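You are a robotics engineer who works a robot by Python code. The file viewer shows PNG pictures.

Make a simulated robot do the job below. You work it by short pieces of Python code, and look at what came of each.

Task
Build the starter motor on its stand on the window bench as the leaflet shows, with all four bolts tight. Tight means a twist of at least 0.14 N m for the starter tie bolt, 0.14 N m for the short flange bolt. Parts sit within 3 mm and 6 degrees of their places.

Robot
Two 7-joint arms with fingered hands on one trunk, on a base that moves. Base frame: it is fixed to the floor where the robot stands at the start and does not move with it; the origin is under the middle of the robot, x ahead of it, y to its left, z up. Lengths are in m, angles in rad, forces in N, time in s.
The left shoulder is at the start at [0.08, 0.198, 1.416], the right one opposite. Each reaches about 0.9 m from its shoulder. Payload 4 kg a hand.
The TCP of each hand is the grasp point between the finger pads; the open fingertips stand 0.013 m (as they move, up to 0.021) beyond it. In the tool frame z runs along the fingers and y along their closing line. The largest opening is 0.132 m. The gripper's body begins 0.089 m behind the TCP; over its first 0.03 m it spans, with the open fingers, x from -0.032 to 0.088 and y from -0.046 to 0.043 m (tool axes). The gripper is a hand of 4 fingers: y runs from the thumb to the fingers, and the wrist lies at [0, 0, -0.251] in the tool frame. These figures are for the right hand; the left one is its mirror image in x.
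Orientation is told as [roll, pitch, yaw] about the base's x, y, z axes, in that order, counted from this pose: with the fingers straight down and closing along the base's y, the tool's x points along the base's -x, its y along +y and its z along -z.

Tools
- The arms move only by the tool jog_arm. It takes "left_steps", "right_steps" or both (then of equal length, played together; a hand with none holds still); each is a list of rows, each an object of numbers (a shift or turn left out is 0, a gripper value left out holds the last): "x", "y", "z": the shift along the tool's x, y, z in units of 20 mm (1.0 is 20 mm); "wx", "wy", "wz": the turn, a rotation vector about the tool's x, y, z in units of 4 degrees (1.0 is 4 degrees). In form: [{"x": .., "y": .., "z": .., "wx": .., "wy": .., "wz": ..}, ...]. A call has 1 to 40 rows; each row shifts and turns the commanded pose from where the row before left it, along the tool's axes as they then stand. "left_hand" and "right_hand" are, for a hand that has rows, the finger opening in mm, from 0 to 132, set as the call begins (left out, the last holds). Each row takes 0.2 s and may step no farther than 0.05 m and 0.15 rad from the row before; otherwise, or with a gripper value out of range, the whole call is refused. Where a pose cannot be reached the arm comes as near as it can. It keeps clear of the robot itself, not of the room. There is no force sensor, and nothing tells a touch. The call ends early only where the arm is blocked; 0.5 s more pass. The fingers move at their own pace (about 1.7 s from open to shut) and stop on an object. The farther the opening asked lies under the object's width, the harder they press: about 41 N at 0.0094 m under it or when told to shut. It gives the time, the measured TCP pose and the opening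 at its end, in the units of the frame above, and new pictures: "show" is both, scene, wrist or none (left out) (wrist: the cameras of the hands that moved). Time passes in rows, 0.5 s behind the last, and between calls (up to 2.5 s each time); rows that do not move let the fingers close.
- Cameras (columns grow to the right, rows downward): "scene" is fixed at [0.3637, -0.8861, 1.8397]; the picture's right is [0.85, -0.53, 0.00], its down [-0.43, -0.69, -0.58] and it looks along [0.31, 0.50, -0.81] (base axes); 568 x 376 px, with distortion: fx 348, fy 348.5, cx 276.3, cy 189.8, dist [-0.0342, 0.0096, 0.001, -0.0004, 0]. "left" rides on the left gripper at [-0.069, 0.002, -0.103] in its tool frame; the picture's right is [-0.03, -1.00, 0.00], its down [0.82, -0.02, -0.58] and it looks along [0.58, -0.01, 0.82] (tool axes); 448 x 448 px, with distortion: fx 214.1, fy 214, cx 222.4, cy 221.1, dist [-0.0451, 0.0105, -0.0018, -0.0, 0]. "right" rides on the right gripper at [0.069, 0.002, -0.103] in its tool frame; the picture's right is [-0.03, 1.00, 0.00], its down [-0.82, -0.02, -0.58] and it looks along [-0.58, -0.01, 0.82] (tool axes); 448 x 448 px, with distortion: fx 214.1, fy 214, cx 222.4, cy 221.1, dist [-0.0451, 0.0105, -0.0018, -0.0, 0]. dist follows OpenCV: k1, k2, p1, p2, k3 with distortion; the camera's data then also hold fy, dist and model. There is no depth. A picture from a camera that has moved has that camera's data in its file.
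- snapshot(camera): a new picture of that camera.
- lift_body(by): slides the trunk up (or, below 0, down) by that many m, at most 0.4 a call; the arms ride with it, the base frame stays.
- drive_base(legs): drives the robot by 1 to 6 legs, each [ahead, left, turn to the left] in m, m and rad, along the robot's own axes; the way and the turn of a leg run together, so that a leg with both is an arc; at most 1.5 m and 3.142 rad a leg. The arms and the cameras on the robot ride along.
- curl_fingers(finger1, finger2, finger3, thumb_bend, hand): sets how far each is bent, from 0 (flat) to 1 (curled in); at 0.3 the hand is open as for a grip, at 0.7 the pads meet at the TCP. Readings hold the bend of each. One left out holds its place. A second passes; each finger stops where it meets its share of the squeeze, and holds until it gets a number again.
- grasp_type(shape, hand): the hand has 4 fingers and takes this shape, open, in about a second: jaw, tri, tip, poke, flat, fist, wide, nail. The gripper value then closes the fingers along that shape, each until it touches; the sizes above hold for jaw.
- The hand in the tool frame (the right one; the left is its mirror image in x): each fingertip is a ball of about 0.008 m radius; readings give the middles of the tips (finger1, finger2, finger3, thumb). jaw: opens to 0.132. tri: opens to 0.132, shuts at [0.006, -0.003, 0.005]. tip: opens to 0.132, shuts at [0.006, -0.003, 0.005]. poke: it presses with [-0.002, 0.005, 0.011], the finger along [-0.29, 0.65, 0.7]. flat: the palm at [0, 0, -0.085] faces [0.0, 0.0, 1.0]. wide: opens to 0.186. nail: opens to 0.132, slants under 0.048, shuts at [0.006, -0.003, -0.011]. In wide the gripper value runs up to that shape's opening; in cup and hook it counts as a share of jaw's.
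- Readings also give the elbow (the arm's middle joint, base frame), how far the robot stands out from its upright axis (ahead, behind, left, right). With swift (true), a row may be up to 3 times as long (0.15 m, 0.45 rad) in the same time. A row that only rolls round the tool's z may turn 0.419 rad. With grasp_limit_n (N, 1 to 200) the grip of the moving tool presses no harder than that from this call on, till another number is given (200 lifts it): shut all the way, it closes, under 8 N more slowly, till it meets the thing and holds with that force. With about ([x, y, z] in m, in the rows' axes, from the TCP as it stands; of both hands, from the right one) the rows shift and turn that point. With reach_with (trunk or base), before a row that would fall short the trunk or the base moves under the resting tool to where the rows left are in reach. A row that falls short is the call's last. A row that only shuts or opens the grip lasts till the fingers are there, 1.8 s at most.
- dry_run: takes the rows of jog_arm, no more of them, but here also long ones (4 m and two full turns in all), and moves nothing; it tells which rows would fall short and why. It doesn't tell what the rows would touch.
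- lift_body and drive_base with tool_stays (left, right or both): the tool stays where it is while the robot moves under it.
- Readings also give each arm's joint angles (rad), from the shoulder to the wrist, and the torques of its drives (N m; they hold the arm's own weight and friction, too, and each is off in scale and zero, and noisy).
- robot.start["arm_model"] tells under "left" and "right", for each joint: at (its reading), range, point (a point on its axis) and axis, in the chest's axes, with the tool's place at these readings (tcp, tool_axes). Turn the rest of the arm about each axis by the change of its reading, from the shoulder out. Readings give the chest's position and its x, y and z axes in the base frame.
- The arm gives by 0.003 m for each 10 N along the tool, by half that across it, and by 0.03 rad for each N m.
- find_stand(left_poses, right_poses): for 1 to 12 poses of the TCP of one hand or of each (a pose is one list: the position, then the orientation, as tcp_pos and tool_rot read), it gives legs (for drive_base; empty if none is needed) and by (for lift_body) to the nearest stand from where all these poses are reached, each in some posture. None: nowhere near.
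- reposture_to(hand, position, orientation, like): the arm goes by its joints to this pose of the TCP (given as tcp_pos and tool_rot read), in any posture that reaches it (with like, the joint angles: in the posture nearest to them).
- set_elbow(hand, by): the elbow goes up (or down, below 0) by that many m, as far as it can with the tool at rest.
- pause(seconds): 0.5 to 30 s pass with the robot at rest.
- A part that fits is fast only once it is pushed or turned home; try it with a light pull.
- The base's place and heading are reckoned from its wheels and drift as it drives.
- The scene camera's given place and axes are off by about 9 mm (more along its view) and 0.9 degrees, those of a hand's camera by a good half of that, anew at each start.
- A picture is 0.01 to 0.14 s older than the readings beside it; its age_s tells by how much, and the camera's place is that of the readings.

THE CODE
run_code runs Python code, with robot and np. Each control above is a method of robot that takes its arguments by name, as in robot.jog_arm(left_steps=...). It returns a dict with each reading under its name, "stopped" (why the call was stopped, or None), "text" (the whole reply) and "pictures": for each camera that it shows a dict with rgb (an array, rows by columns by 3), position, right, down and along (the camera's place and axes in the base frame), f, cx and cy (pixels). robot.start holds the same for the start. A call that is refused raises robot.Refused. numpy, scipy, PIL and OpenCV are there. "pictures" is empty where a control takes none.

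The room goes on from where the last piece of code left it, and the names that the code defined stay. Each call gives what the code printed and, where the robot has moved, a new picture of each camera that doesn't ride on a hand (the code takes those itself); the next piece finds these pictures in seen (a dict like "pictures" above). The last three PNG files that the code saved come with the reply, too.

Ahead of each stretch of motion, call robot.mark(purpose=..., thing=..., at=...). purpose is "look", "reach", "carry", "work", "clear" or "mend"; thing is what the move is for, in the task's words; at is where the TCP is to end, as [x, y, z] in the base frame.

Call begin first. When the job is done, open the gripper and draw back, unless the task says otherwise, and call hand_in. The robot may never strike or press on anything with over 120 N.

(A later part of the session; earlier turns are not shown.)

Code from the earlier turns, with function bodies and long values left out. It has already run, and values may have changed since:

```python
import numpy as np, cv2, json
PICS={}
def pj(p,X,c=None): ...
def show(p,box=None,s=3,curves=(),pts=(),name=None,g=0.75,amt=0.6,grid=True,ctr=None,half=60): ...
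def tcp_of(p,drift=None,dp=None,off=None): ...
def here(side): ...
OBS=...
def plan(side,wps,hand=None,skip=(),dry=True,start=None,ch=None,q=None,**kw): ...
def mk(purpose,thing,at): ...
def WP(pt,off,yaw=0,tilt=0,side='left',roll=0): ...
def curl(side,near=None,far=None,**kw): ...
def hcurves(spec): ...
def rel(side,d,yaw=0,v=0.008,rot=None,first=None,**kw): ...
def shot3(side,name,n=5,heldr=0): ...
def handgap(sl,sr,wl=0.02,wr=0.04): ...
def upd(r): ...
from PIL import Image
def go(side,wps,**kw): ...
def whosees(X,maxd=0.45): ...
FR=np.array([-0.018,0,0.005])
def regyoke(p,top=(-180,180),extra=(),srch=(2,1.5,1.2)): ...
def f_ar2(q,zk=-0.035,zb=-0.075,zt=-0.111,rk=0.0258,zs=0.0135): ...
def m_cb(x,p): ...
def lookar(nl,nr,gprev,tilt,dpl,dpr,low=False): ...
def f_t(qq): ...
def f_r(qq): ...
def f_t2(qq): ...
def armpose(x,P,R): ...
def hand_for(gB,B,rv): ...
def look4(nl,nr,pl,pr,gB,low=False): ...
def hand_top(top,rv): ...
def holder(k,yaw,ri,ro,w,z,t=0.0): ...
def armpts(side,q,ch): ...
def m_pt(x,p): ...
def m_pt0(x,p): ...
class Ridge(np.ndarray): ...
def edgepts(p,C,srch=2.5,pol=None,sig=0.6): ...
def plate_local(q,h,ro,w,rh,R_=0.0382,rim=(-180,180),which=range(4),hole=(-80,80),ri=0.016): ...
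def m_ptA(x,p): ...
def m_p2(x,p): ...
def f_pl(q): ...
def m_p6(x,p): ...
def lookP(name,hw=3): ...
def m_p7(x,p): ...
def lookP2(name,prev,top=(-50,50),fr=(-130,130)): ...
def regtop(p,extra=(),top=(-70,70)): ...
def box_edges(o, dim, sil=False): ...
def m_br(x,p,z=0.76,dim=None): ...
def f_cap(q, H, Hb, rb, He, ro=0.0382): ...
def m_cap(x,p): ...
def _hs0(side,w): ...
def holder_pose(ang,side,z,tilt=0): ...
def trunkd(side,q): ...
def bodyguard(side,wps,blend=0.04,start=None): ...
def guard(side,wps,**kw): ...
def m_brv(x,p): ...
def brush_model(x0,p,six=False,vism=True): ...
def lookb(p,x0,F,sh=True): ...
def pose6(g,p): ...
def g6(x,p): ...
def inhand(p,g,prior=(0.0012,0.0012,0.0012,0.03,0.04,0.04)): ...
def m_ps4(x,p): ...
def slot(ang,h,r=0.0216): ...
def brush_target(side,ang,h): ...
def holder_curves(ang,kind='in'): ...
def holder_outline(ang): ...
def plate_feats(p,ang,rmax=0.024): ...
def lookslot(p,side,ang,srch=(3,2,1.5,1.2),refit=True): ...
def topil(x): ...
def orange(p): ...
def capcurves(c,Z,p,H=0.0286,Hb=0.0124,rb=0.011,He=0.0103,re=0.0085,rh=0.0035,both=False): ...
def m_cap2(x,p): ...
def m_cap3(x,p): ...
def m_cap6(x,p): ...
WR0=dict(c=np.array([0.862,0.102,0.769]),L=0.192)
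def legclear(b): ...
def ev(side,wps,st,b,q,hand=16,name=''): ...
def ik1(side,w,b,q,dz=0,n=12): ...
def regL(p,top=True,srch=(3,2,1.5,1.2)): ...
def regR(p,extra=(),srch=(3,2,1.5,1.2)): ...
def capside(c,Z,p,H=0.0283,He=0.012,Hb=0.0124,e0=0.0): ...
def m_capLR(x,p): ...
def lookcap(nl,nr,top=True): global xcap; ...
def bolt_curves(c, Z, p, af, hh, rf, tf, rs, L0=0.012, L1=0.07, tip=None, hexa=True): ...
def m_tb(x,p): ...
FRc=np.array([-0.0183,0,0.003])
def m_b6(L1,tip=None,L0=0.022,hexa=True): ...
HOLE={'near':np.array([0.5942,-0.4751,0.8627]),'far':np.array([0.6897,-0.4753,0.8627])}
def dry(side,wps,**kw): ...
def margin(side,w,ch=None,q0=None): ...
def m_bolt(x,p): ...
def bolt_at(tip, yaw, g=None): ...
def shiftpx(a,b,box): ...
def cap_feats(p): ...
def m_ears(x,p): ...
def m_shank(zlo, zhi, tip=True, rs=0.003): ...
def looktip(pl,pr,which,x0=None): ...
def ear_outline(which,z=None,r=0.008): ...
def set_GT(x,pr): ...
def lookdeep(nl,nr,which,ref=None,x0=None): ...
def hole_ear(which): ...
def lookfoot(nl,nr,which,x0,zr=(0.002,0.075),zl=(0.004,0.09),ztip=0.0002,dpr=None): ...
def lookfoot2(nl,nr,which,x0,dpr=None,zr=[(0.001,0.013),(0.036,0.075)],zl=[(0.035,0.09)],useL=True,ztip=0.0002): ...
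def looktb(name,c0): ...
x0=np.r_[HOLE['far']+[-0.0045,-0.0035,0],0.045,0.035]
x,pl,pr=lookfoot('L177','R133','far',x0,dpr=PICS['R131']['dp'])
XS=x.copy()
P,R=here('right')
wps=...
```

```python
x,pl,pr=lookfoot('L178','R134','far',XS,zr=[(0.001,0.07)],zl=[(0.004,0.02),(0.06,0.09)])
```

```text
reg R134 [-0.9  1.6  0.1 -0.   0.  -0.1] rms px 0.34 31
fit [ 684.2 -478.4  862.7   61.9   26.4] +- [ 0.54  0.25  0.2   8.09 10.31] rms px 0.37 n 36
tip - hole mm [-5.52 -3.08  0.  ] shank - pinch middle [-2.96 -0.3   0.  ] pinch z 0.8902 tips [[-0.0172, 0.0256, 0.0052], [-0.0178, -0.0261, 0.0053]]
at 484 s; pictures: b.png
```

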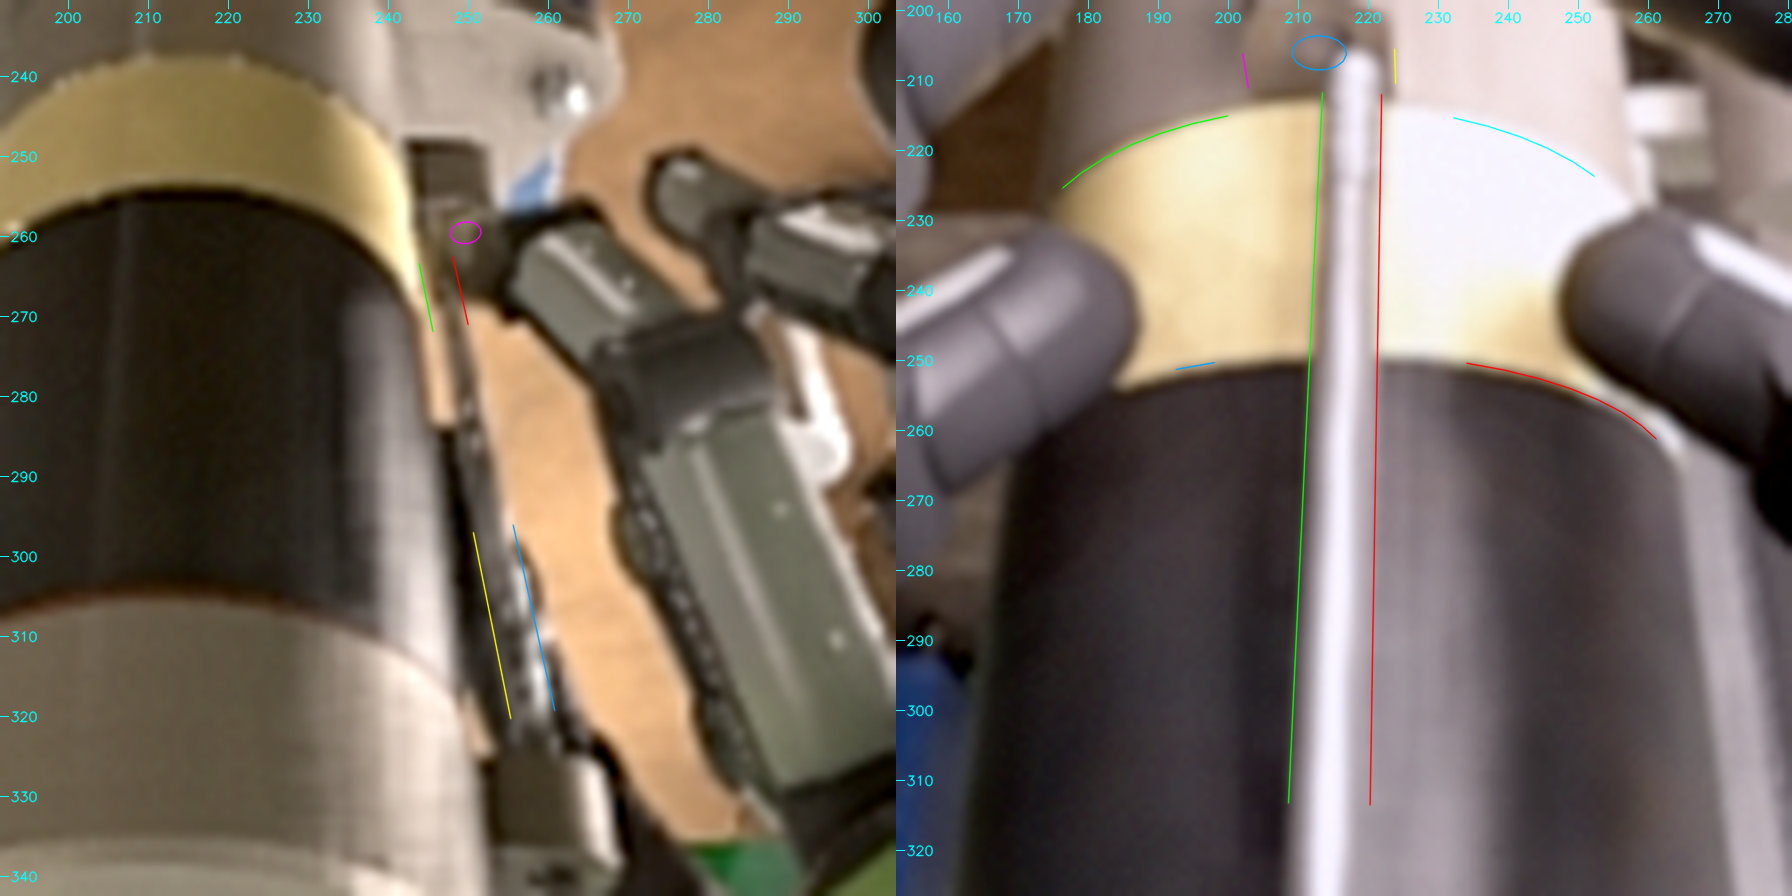

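```python
r=curl('right',far=0.72)
```

```text
right tips [[0.0187, 0.0265, 0.005], [-0.0189, 0.0184, 0.0059], [-0.0176, -0.0189, 0.0061], [0.0182, -0.0259, 0.0051]] bend [0.59, 0.63, 0.63, 0.59] shape fingers grip 0.0367 t 485.6
at 486 s; pictures: scene
```

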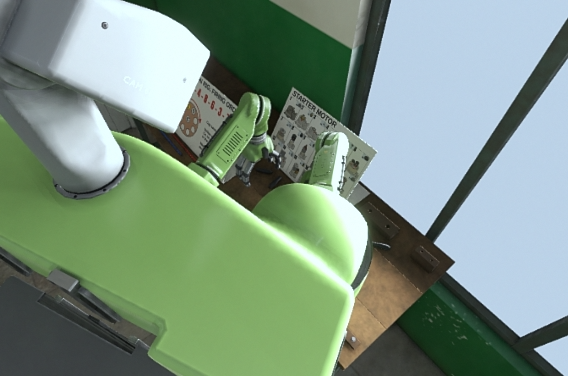

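```python
pl,pr=lookfoot2('L179','R135','far',x,dpr=PICS['R134']['dp'])
```

```text
[[-0.0189, 0.0184, 0.0059], [-0.0176, -0.0189, 0.0061]]
at 486 s; pictures: b.png
```

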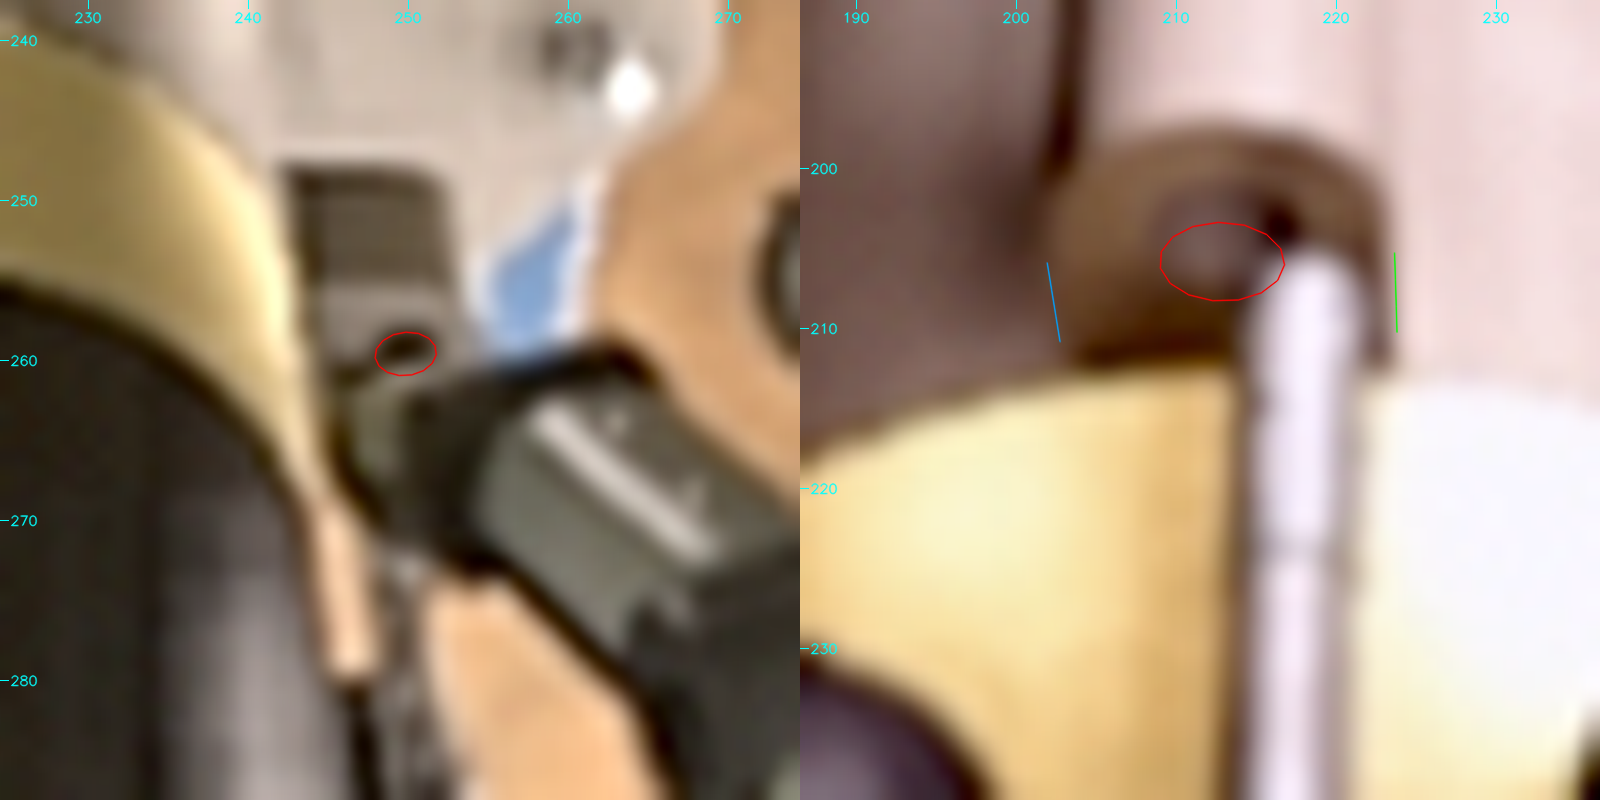

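```python
r=upd(robot.pause(seconds=1.6)); print(r['right_fingertips'],r['t'])
```

```text
[[0.0187, 0.0265, 0.005], [-0.0172, 0.0079, 0.0043], [-0.0179, -0.0094, 0.0046], [0.0182, -0.0259, 0.0051]] 487.2
at 487 s; pictures: scene
```

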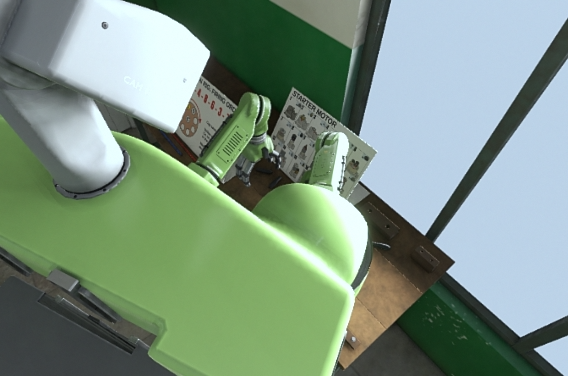

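```python
pl,pr=lookfoot2('L180','R136','far',x,dpr=PICS['R134']['dp'])
show(pr,ctr=HOLE['far']+[0,0,0.03],half=50,s=9,curves=hcurves(['e+']),name='a.png');
```

```text
[[-0.0172, 0.0079, 0.0043], [-0.0179, -0.0094, 0.0046]]
a.png R136 box (162, 194, 262, 294) s 9
at 487 s; pictures: b.png, a.png
```

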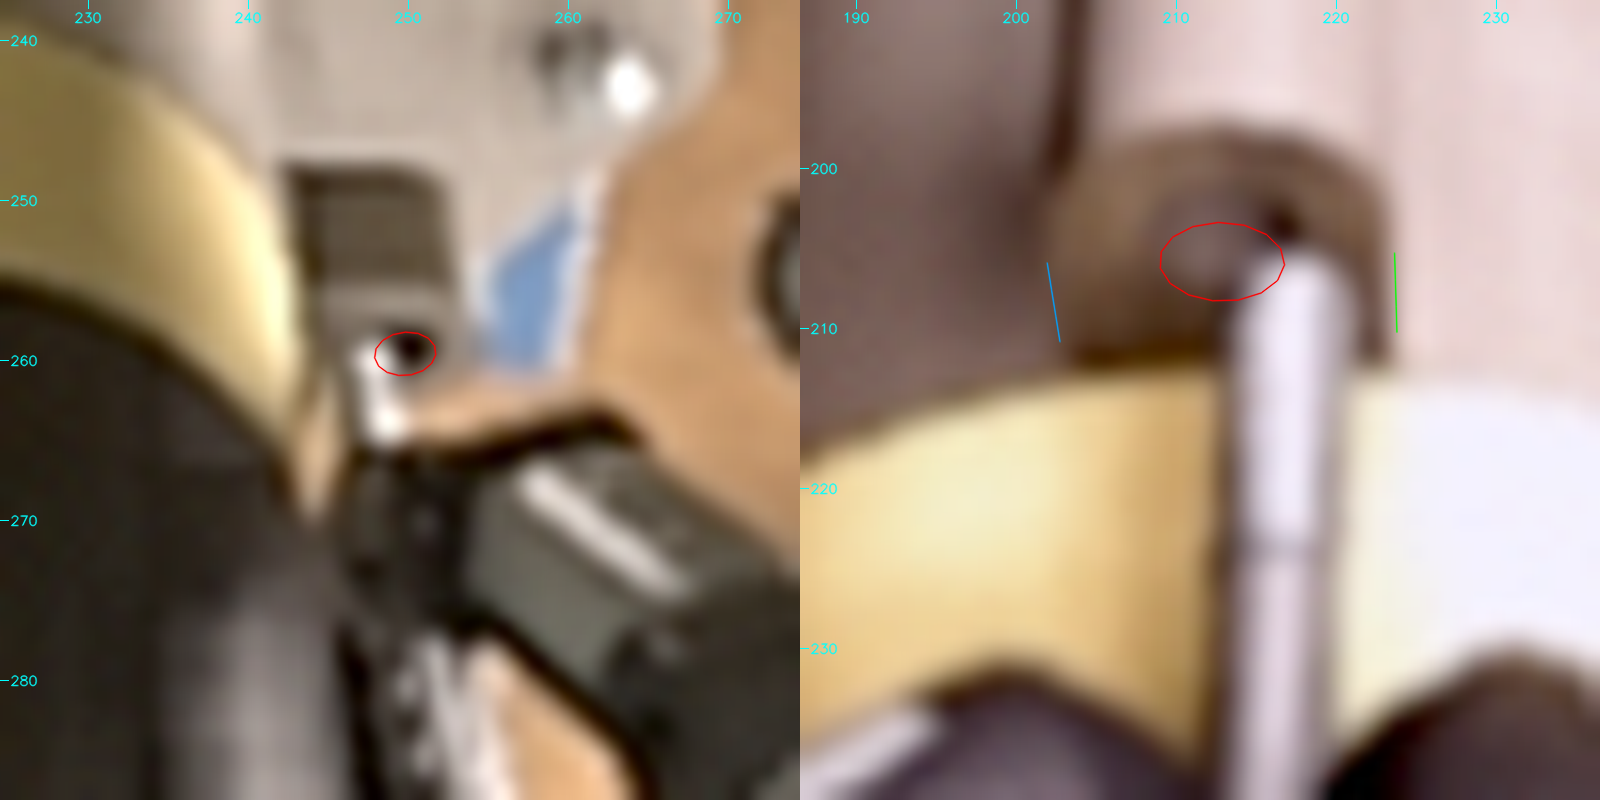

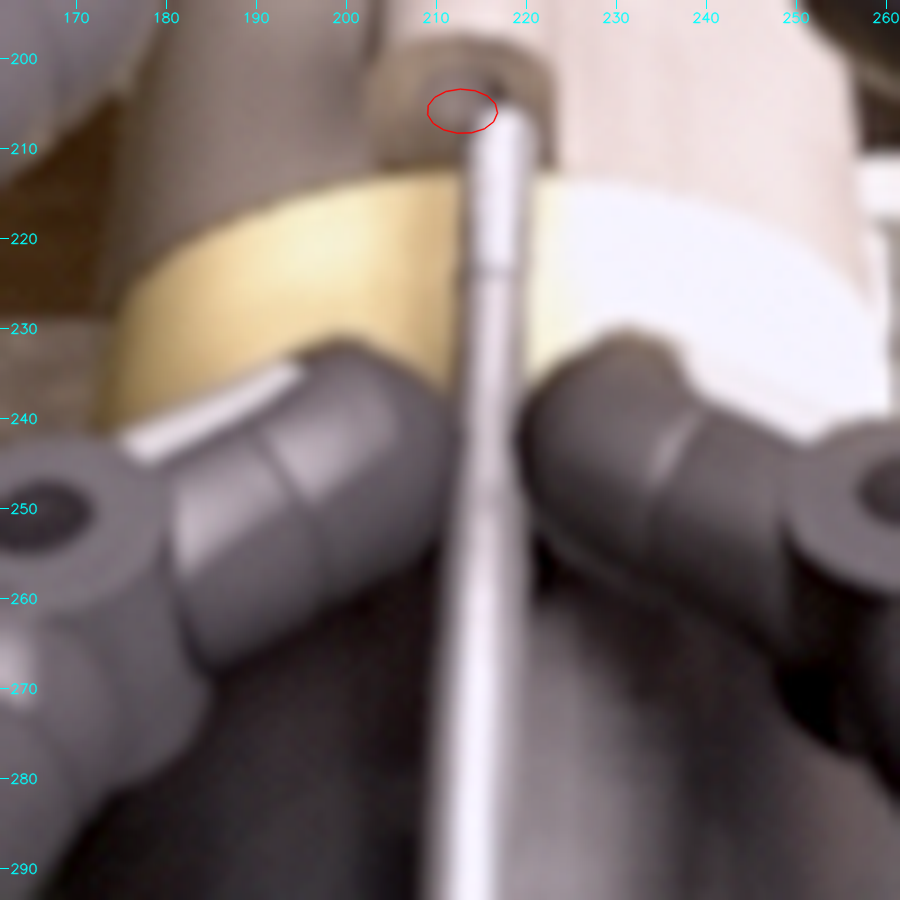

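```python
r=rel('right',[0.0035,0.0018,0.0004],v=0.002)
```

```text
right 4 rows; at [ 0.7105 -0.4772  0.89  ] err mm [ 0.  -1.4  0.4] deg [-0.02  0.01 -0.03] grip 0.0369 q [-0.192, 0.445, 0.599, 0.337, 2.674, 2.035, -1.597] t 488.3
at 488 s; pictures: scene
```

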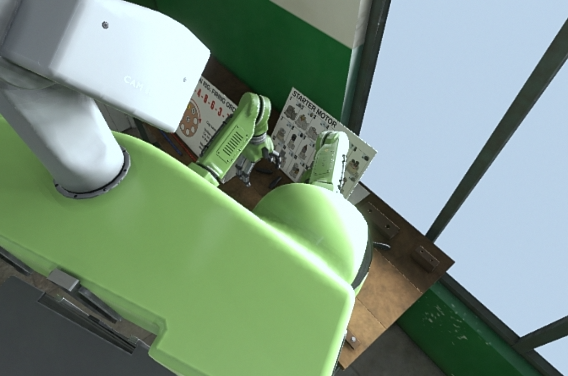

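```python
pl,pr=lookfoot2('L181','R137','far',x,dpr=PICS['R134']['dp']); print(tcp_of(pr)[0]-tcp_of(PICS['R136'])[0])
```

```text
[[-0.0172, 0.0079, 0.0043], [-0.0179, -0.0101, 0.005]]
[0.0028 0.0021 0.0009]
at 488 s; pictures: b.png
```

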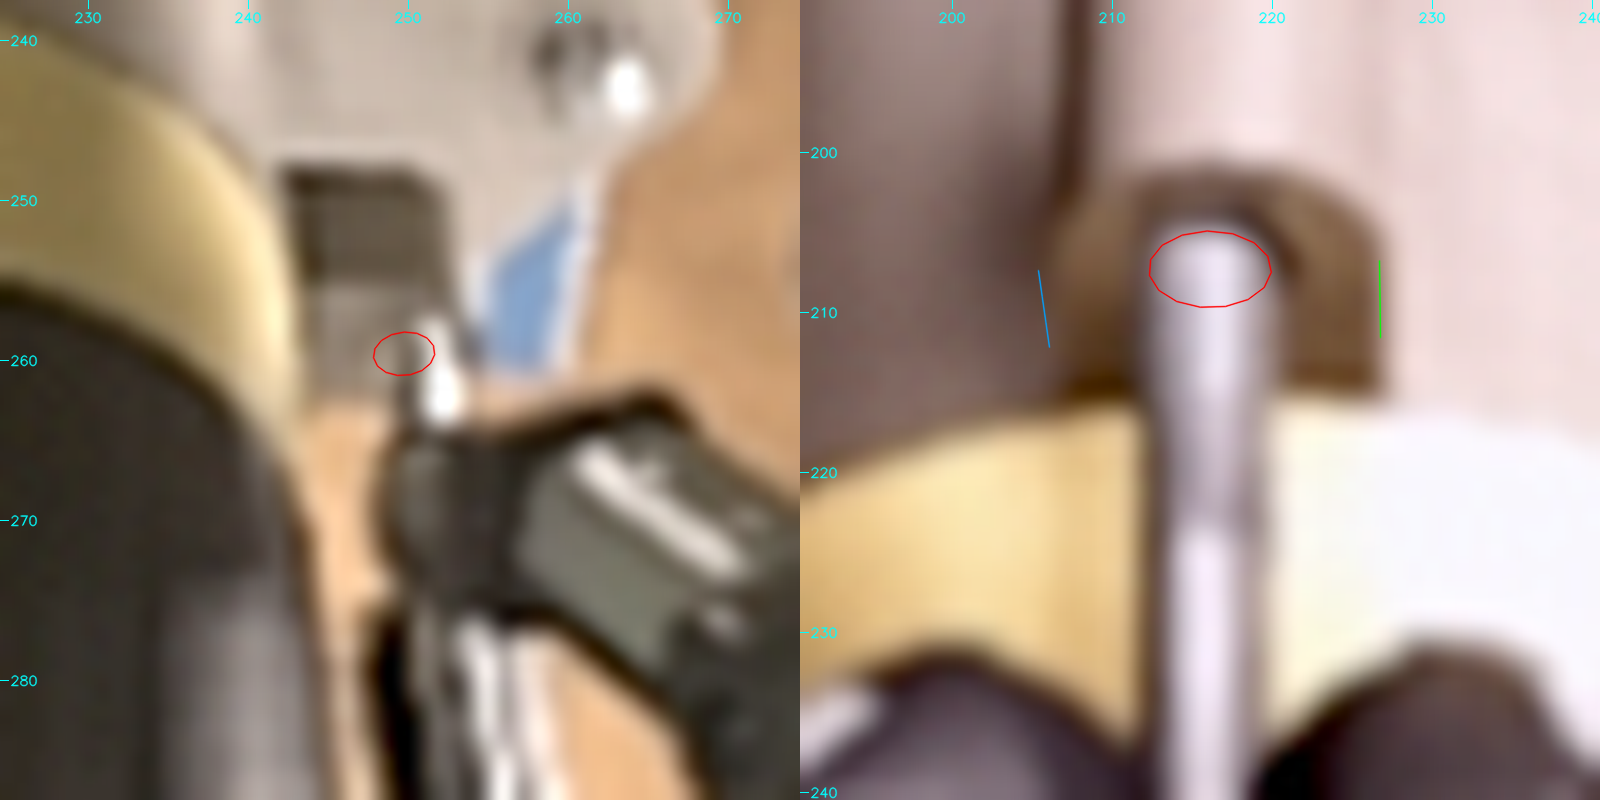

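```python
r=rel('right',[0,0,-0.005],v=0.002); print(r['right_joint torques'])
```

```text
right 5 rows; at [ 0.7107 -0.4774  0.8841] err mm [ 0.9 -2.  -1. ] deg [-0.01  0.06  0.03] grip 0.0369 q [-0.192, 0.457, 0.574, 0.337, 2.684, 2.018, -1.588] t 489.4
[-0.67, 17.34, 11.74, 5.59, 0.27, 0.33, 0.09]
at 489 s; pictures: scene
```

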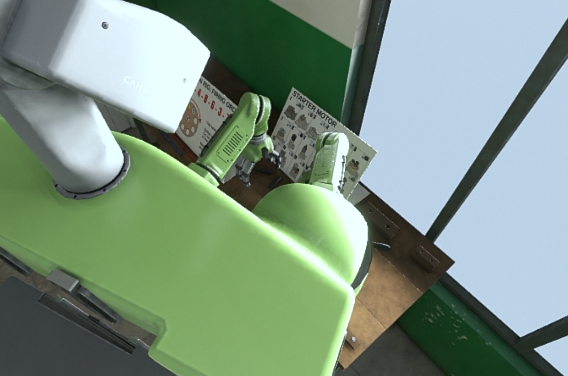

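```python
pl,pr=lookfoot2('L182','R138','far',x,dpr=PICS['R134']['dp']); print(tcp_of(pr)[0]-tcp_of(PICS['R137'])[0])
```

```text
[[-0.0172, 0.0079, 0.0043], [-0.0179, -0.0101, 0.005]]
[ 0.0002 -0.0002 -0.0059]
at 489 s; pictures: b.png
```

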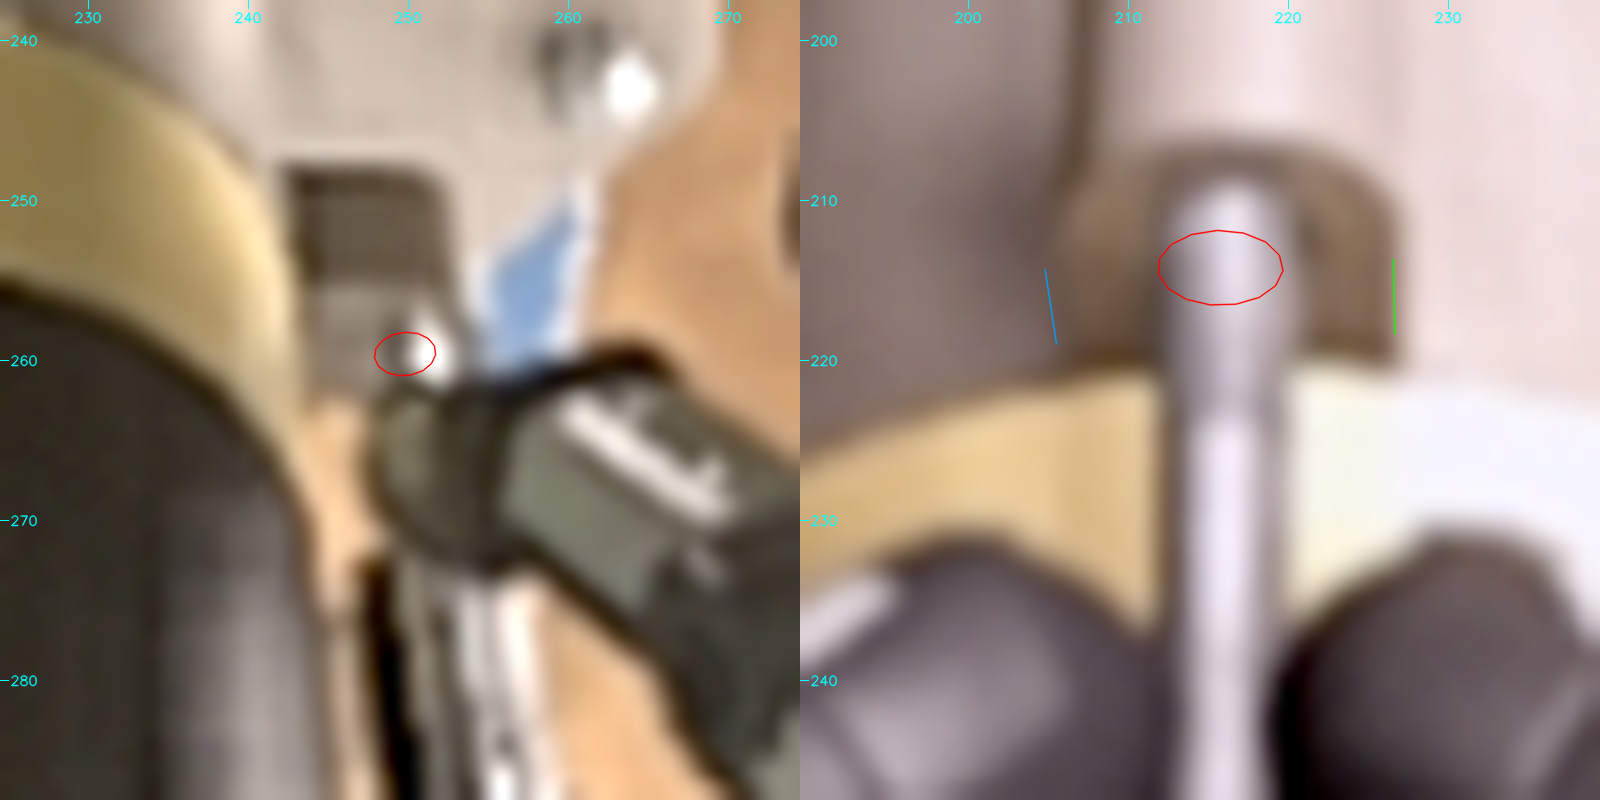

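```python
P,R=here('right')
w=(P+[0.03,-0.003,0.012],R)
plan('right',[w],hand=44,v=0.015)
mk('clear','starter tie bolt',w[0])
r=go('right',[w],hand=44,v=0.012,pre=2,grasp_limit_n=20)
```

```text
right 5 rows; every row is in reach | close: {('hand', 'motor'): (0.015, 0), ('hand', 'boss'): (0.03, 0), ('hand', 'ear2'): (0.013, 0)} of 4 | ik 0.0003 [-0.15  0.63  0.43  0.27  2.69  1.98 -1.61]
right 5 rows; at [ 0.7414 -0.4802  0.897 ] err mm [ 1.5 -1.5  0.8] deg [0.05 0.05 0.02] grip 0.0447 q [-0.152, 0.604, 0.466, 0.29, 2.674, 2.016, -1.628] t 492.0
at 492 s; pictures: scene
```

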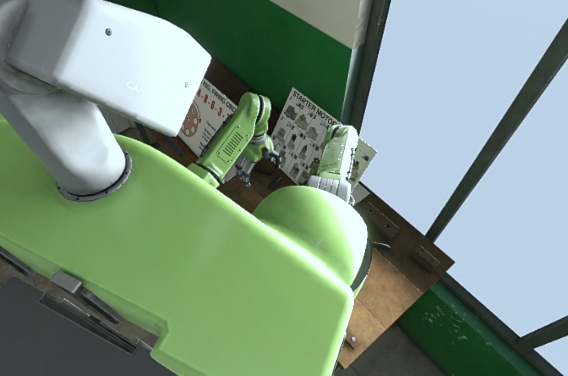

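```python
pl=shot3('left','L183',n=8); pr=shot3('right','R139',n=8); pl['dp']=PICS['L163']['dp'].copy(); regL(pl,top=False)
Image.fromarray(np.hstack([show(pl,box=(150,230,290,370),s=6,curves=hcurves(['e+','e-'])),show(pr,box=(150,200,290,340),s=6,curves=hcurves(['e+']))])).save('b.png')
show(pr,s=2,name='a.png');
```

```text
reg L183 [-0.1  1.8 -0.2  0.3 -0.4 -0.1] rms px 0.35 96
a.png R139 box (0, 0, 448, 448) s 2
at 492 s; pictures: b.png, a.png
```

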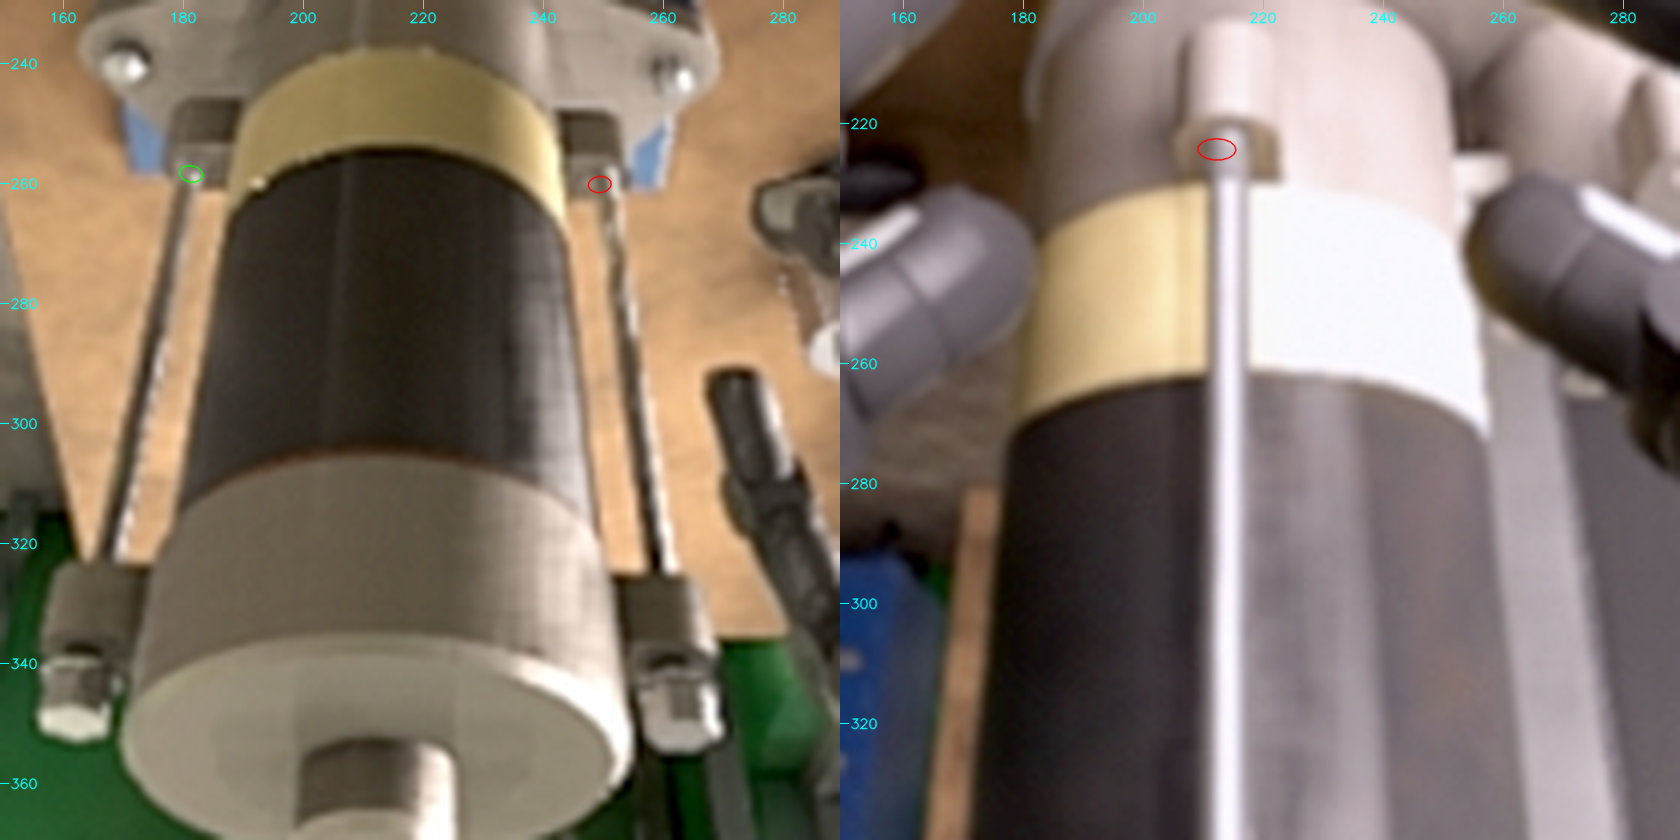

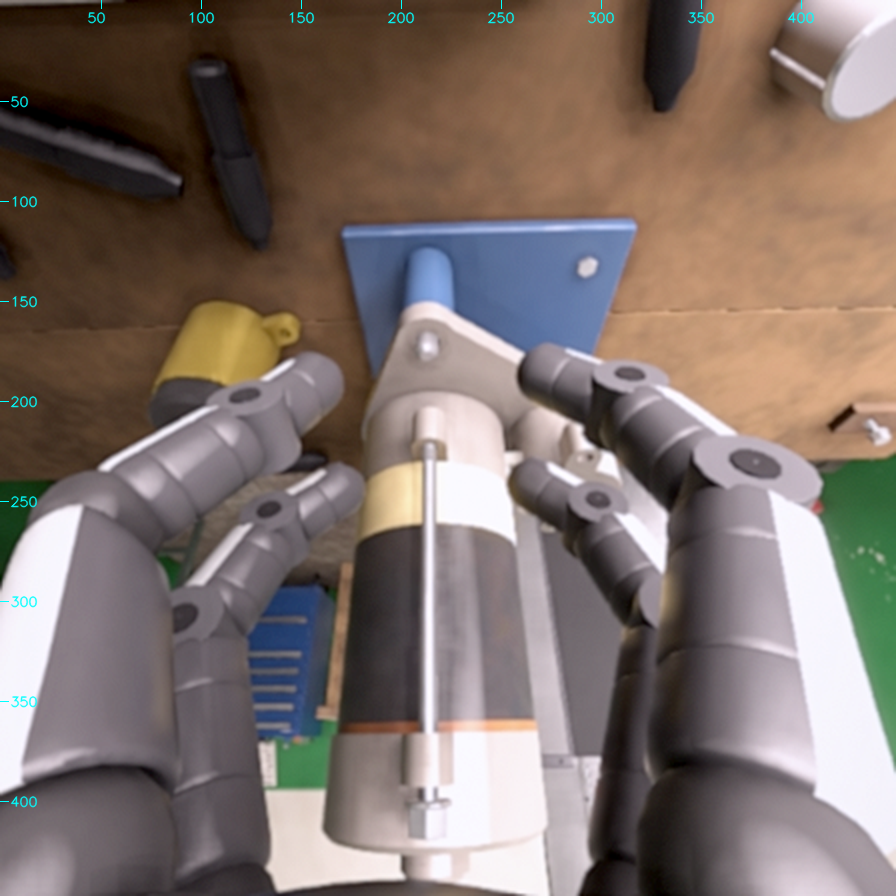

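```python
OBS['bolt2']=('cyl',0.6896,-0.4752,0.0035,0.99); OBS['ear2']=('box',np.array([0.688,-0.4752,0.978]),np.eye(3),np.array([0.0105,0.008,0.016])); OBS['hear2']=('cyl',0.6897,-0.4753,0.008,0.8627)
for k,v in OBS.items(): print(k,v)
print(WR0)
print(whosees([0.84,-0.2,0.83]))
```

```text
leaflet ('box', array([ 0.8878, -0.312 ,  0.8929]), array([[ 0.866,  0.   ,  0.5  ],
       [ 0.   ,  1.   ,  0.   ],
       [-0.5  ,  0.   ,  0.866]]), array([0.002 , 0.212 , 0.1535]))
card ('box', array([0.6669, 0.0873, 0.893 ]), array([[ 0.8659, -0.017 ,  0.4999],
       [ 0.0147,  0.9999,  0.0085],
       [-0.5   ,  0.    ,  0.866 ]]), array([0.002 , 0.212 , 0.1535]))
wall ('box', array([1.13, 0.  , 1.  ]), array([[1., 0., 0.],
       [0., 1., 0.],
       [0., 0., 1.]]), array([0.1, 2. , 2. ]))
motor ('cyl', 0.6423, -0.4751, 0.04, 0.991)
boss ('cyl', np.float64(0.642), np.float64(-0.5432), 0.04, 0.863)
solenoid ('cyl', 0.665, -0.355, 0.028, 0.86)
plunger ('cyl', 0.81, -0.625, 0.015, 0.805)
rig ('box', array([0.7 , 0.66, 0.79]), array([[1., 0., 0.],
       [0., 1., 0.],
       [0., 0., 1.]]), array([0.185, 0.18 , 0.05 ]))
bench ('box', array([0.765, 0.   , 0.74 ]), array([[1., 0., 0.],
       [0., 1., 0.],
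       [0., 0., 1.]]), array([0.265, 0.9  , 0.02 ]))
comm ('cyl', 0.6423, -0.4751, 0.012, 1.005)
wrench ('box', array([0.862, 0.198, 0.769]), array([[1., 0., 0.],
       [0., 1., 0.],
       [0., 0., 1.]]), array([0.009, 0.097, 0.009]))
whandle ('box', array([0.8625, 0.102 , 0.769 ]), array([[1., 0., 0.],
       [0., 1., 0.],
       [0., 0., 1.]]), array([0.063, 0.009, 0.009]))
ear2 ('box', array([ 0.688 , -0.4752,  0.978 ]), array([[1., 0., 0.],
       [0., 1., 0.],
       [0., 0., 1.]]), array([0.0105, 0.008 , 0.016 ]))
hear1 ('cyl', 0.5942, -0.4751, 0.008, 0.8627)
ear1b ('box', array([ 0.596 , -0.4752,  0.978 ]), array([[1., 0., 0.],
       [0., 1., 0.],
       [0., 0., 1.]]), array([0.0105, 0.008 , 0.016 ]))
bolt1 ('cyl', 0.594, -0.4752, 0.0035, 0.99)
bolt2 ('cyl', 0.6896, -0.4752, 0.0035, 0.99)
hear2 ('cyl', 0.6897, -0.4753, 0.008, 0.8627)
{'c': array([0.862, 0.102, 0.769]), 'L': 0.192}
[('A2', [351.0, 134.0], np.float64(0.2), [0.73, -0.3, 0.97], 0), ('A3', [218.0, 119.0], np.float64(0.17), [0.74, -0.2, 0.97], 0), ('L2', [222.0, 282.0], np.float64(0.37), [0.55, -0.21, 1.06], 0), ('L3', [142.0, 300.0], np.float64(0.44), [0.49, -0.07, 1.06], 0), ('L4', [64.0, 348.0], np.float64(0.37), [0.55, -0.01, 0.95], 255), ('R11', [421.0, 305.0], np.float64(0.41), [0.57, -0.47, 1.0], 255), ('R12', [425.0, 308.0], np.float64(0.41), [0.57, -0.47, 0.99], 255), ('R13', [431.0, 313.0], np.float64(0.41), [0.57, -0.47, 0.98], 255), ('L35', [405.0, 302.0], np.float64(0.42), [0.58, -0.47, 1.01], 255), ('L47', [396.0, 311.0], np.float64(0.42), [0.59, -0.48, 1.0], 255), ('L48', [398.0, 335.0], np.float64(0.41), [0.58, -0.48, 0.98], 255), ('L49', [400.0, 337.0], np.float64(0.41), [0.58, -0.48, 0.98], 255), ('L50', [399.0, 337.0], np.float64(0.41), [0.59, -0.48, 0.98], 255), ('L51', [399.0, 336.0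], np.float64(0.41), [0.59, -0.48, 0.98], 255), ('L74', [326.0, 294.0], np.float64(0.36), [0.61, -0.0, 1.03], 0), ('R46', [42.0, 256.0], np.float64(0.36), [0.56, -0.3, 1.02], 255), ('L75', [354.0, 297.0], np.float64(0.33), [0.6, -0.05, 1.01], 0), ('R47', [76.0, 279.0], np.float64(0.37), [0.57, -0.35, 1.02], 255), ('R52', [24.0, 221.0], np.float64(0.34), [0.61, -0.36, 1.02], 255), ('L84', [132.0, 268.0], np.float64(0.41), [0.55, -0.07, 1.09], 255), ('L85', [180.0, 275.0], np.float64(0.4), [0.54, -0.14, 1.09], 0), ('L86', [387.0, 277.0], np.float64(0.44), [0.58, -0.48, 1.05], 255), ('L87', [389.0, 284.0], np.float64(0.43), [0.58, -0.47, 1.04], 255), ('L88', [390.0, 284.0], np.float64(0.43), [0.58, -0.47, 1.04], 255), ('L89', [393.0, 287.0], np.float64(0.43), [0.58, -0.47, 1.03], 255), ('L90', [394.0, 287.0], np.float64(0.43), [0.58, -0.47, 1.03], 255), ('R74', [394.0, 268.0], np.float64(0.45), [0.58, -0.47, 1.08], 255), ('R75', [393.0, 268.0], np.float64(0.45), [0.58, -0.47, 1.08], 255), ('R76', [393.0, 269.0], np.float64(0.45), [0.58, -0.47, 1.08], 255), ('L106', [148.0, 352.0], np.float64(0.27), [0.9, 0.04, 0.93], 0), ('L107', [141.0, 429.0], np.float64(0.25), [0.91, 0.03, 0.87], 0), ('L110', [142.0, 425.0], np.float64(0.25), [0.91, 0.04, 0.87], 0), ('L124', [376.0, 214.0], np.float64(0.38), [0.57, -0.24, 1.09], 255), ('L136', [300.0, 198.0], np.float64(0.41), [0.62, -0.28, 1.17], 255)]
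at 492 s; pictures: none, as the robot has not moved
```

```python
def rect_leaf(p,res=0.0003):
    c,Rl,h=OBS['leaflet'][1:]; ys=np.arange(h[1]+0.01,-h[1]-0.01,-res); zs=np.arange(h[2]+0.01,-h[2]-0.01,-res)
    Y,Z=np.meshgrid(ys,zs); X=c+Y[...,None]*Rl[:,1]+Z[...,None]*Rl[:,2]-0.002*Rl[:,0]
    uv=pj(p,X.reshape(-1,3)).reshape(*Y.shape,2).astype(np.float32)
    return cv2.remap(np.clip(p['rgb'],0,255).astype(np.uint8),uv[...,0],uv[...,1],cv2.INTER_CUBIC)
print([n for n in PICS if n.startswith('A')])
for n,f in (('A1','a.png'),('A2','b.png')):
    if n in PICS: Image.fromarray(rect_leaf(PICS[n])).save(f)
Image.fromarray(np.hstack([show(PICS[n],s=2) for n in ('L138','L139')])).save('c.png')
```

```text
['A1', 'A2', 'A3']
at 492 s; pictures: a.png, b.png, c.png
```

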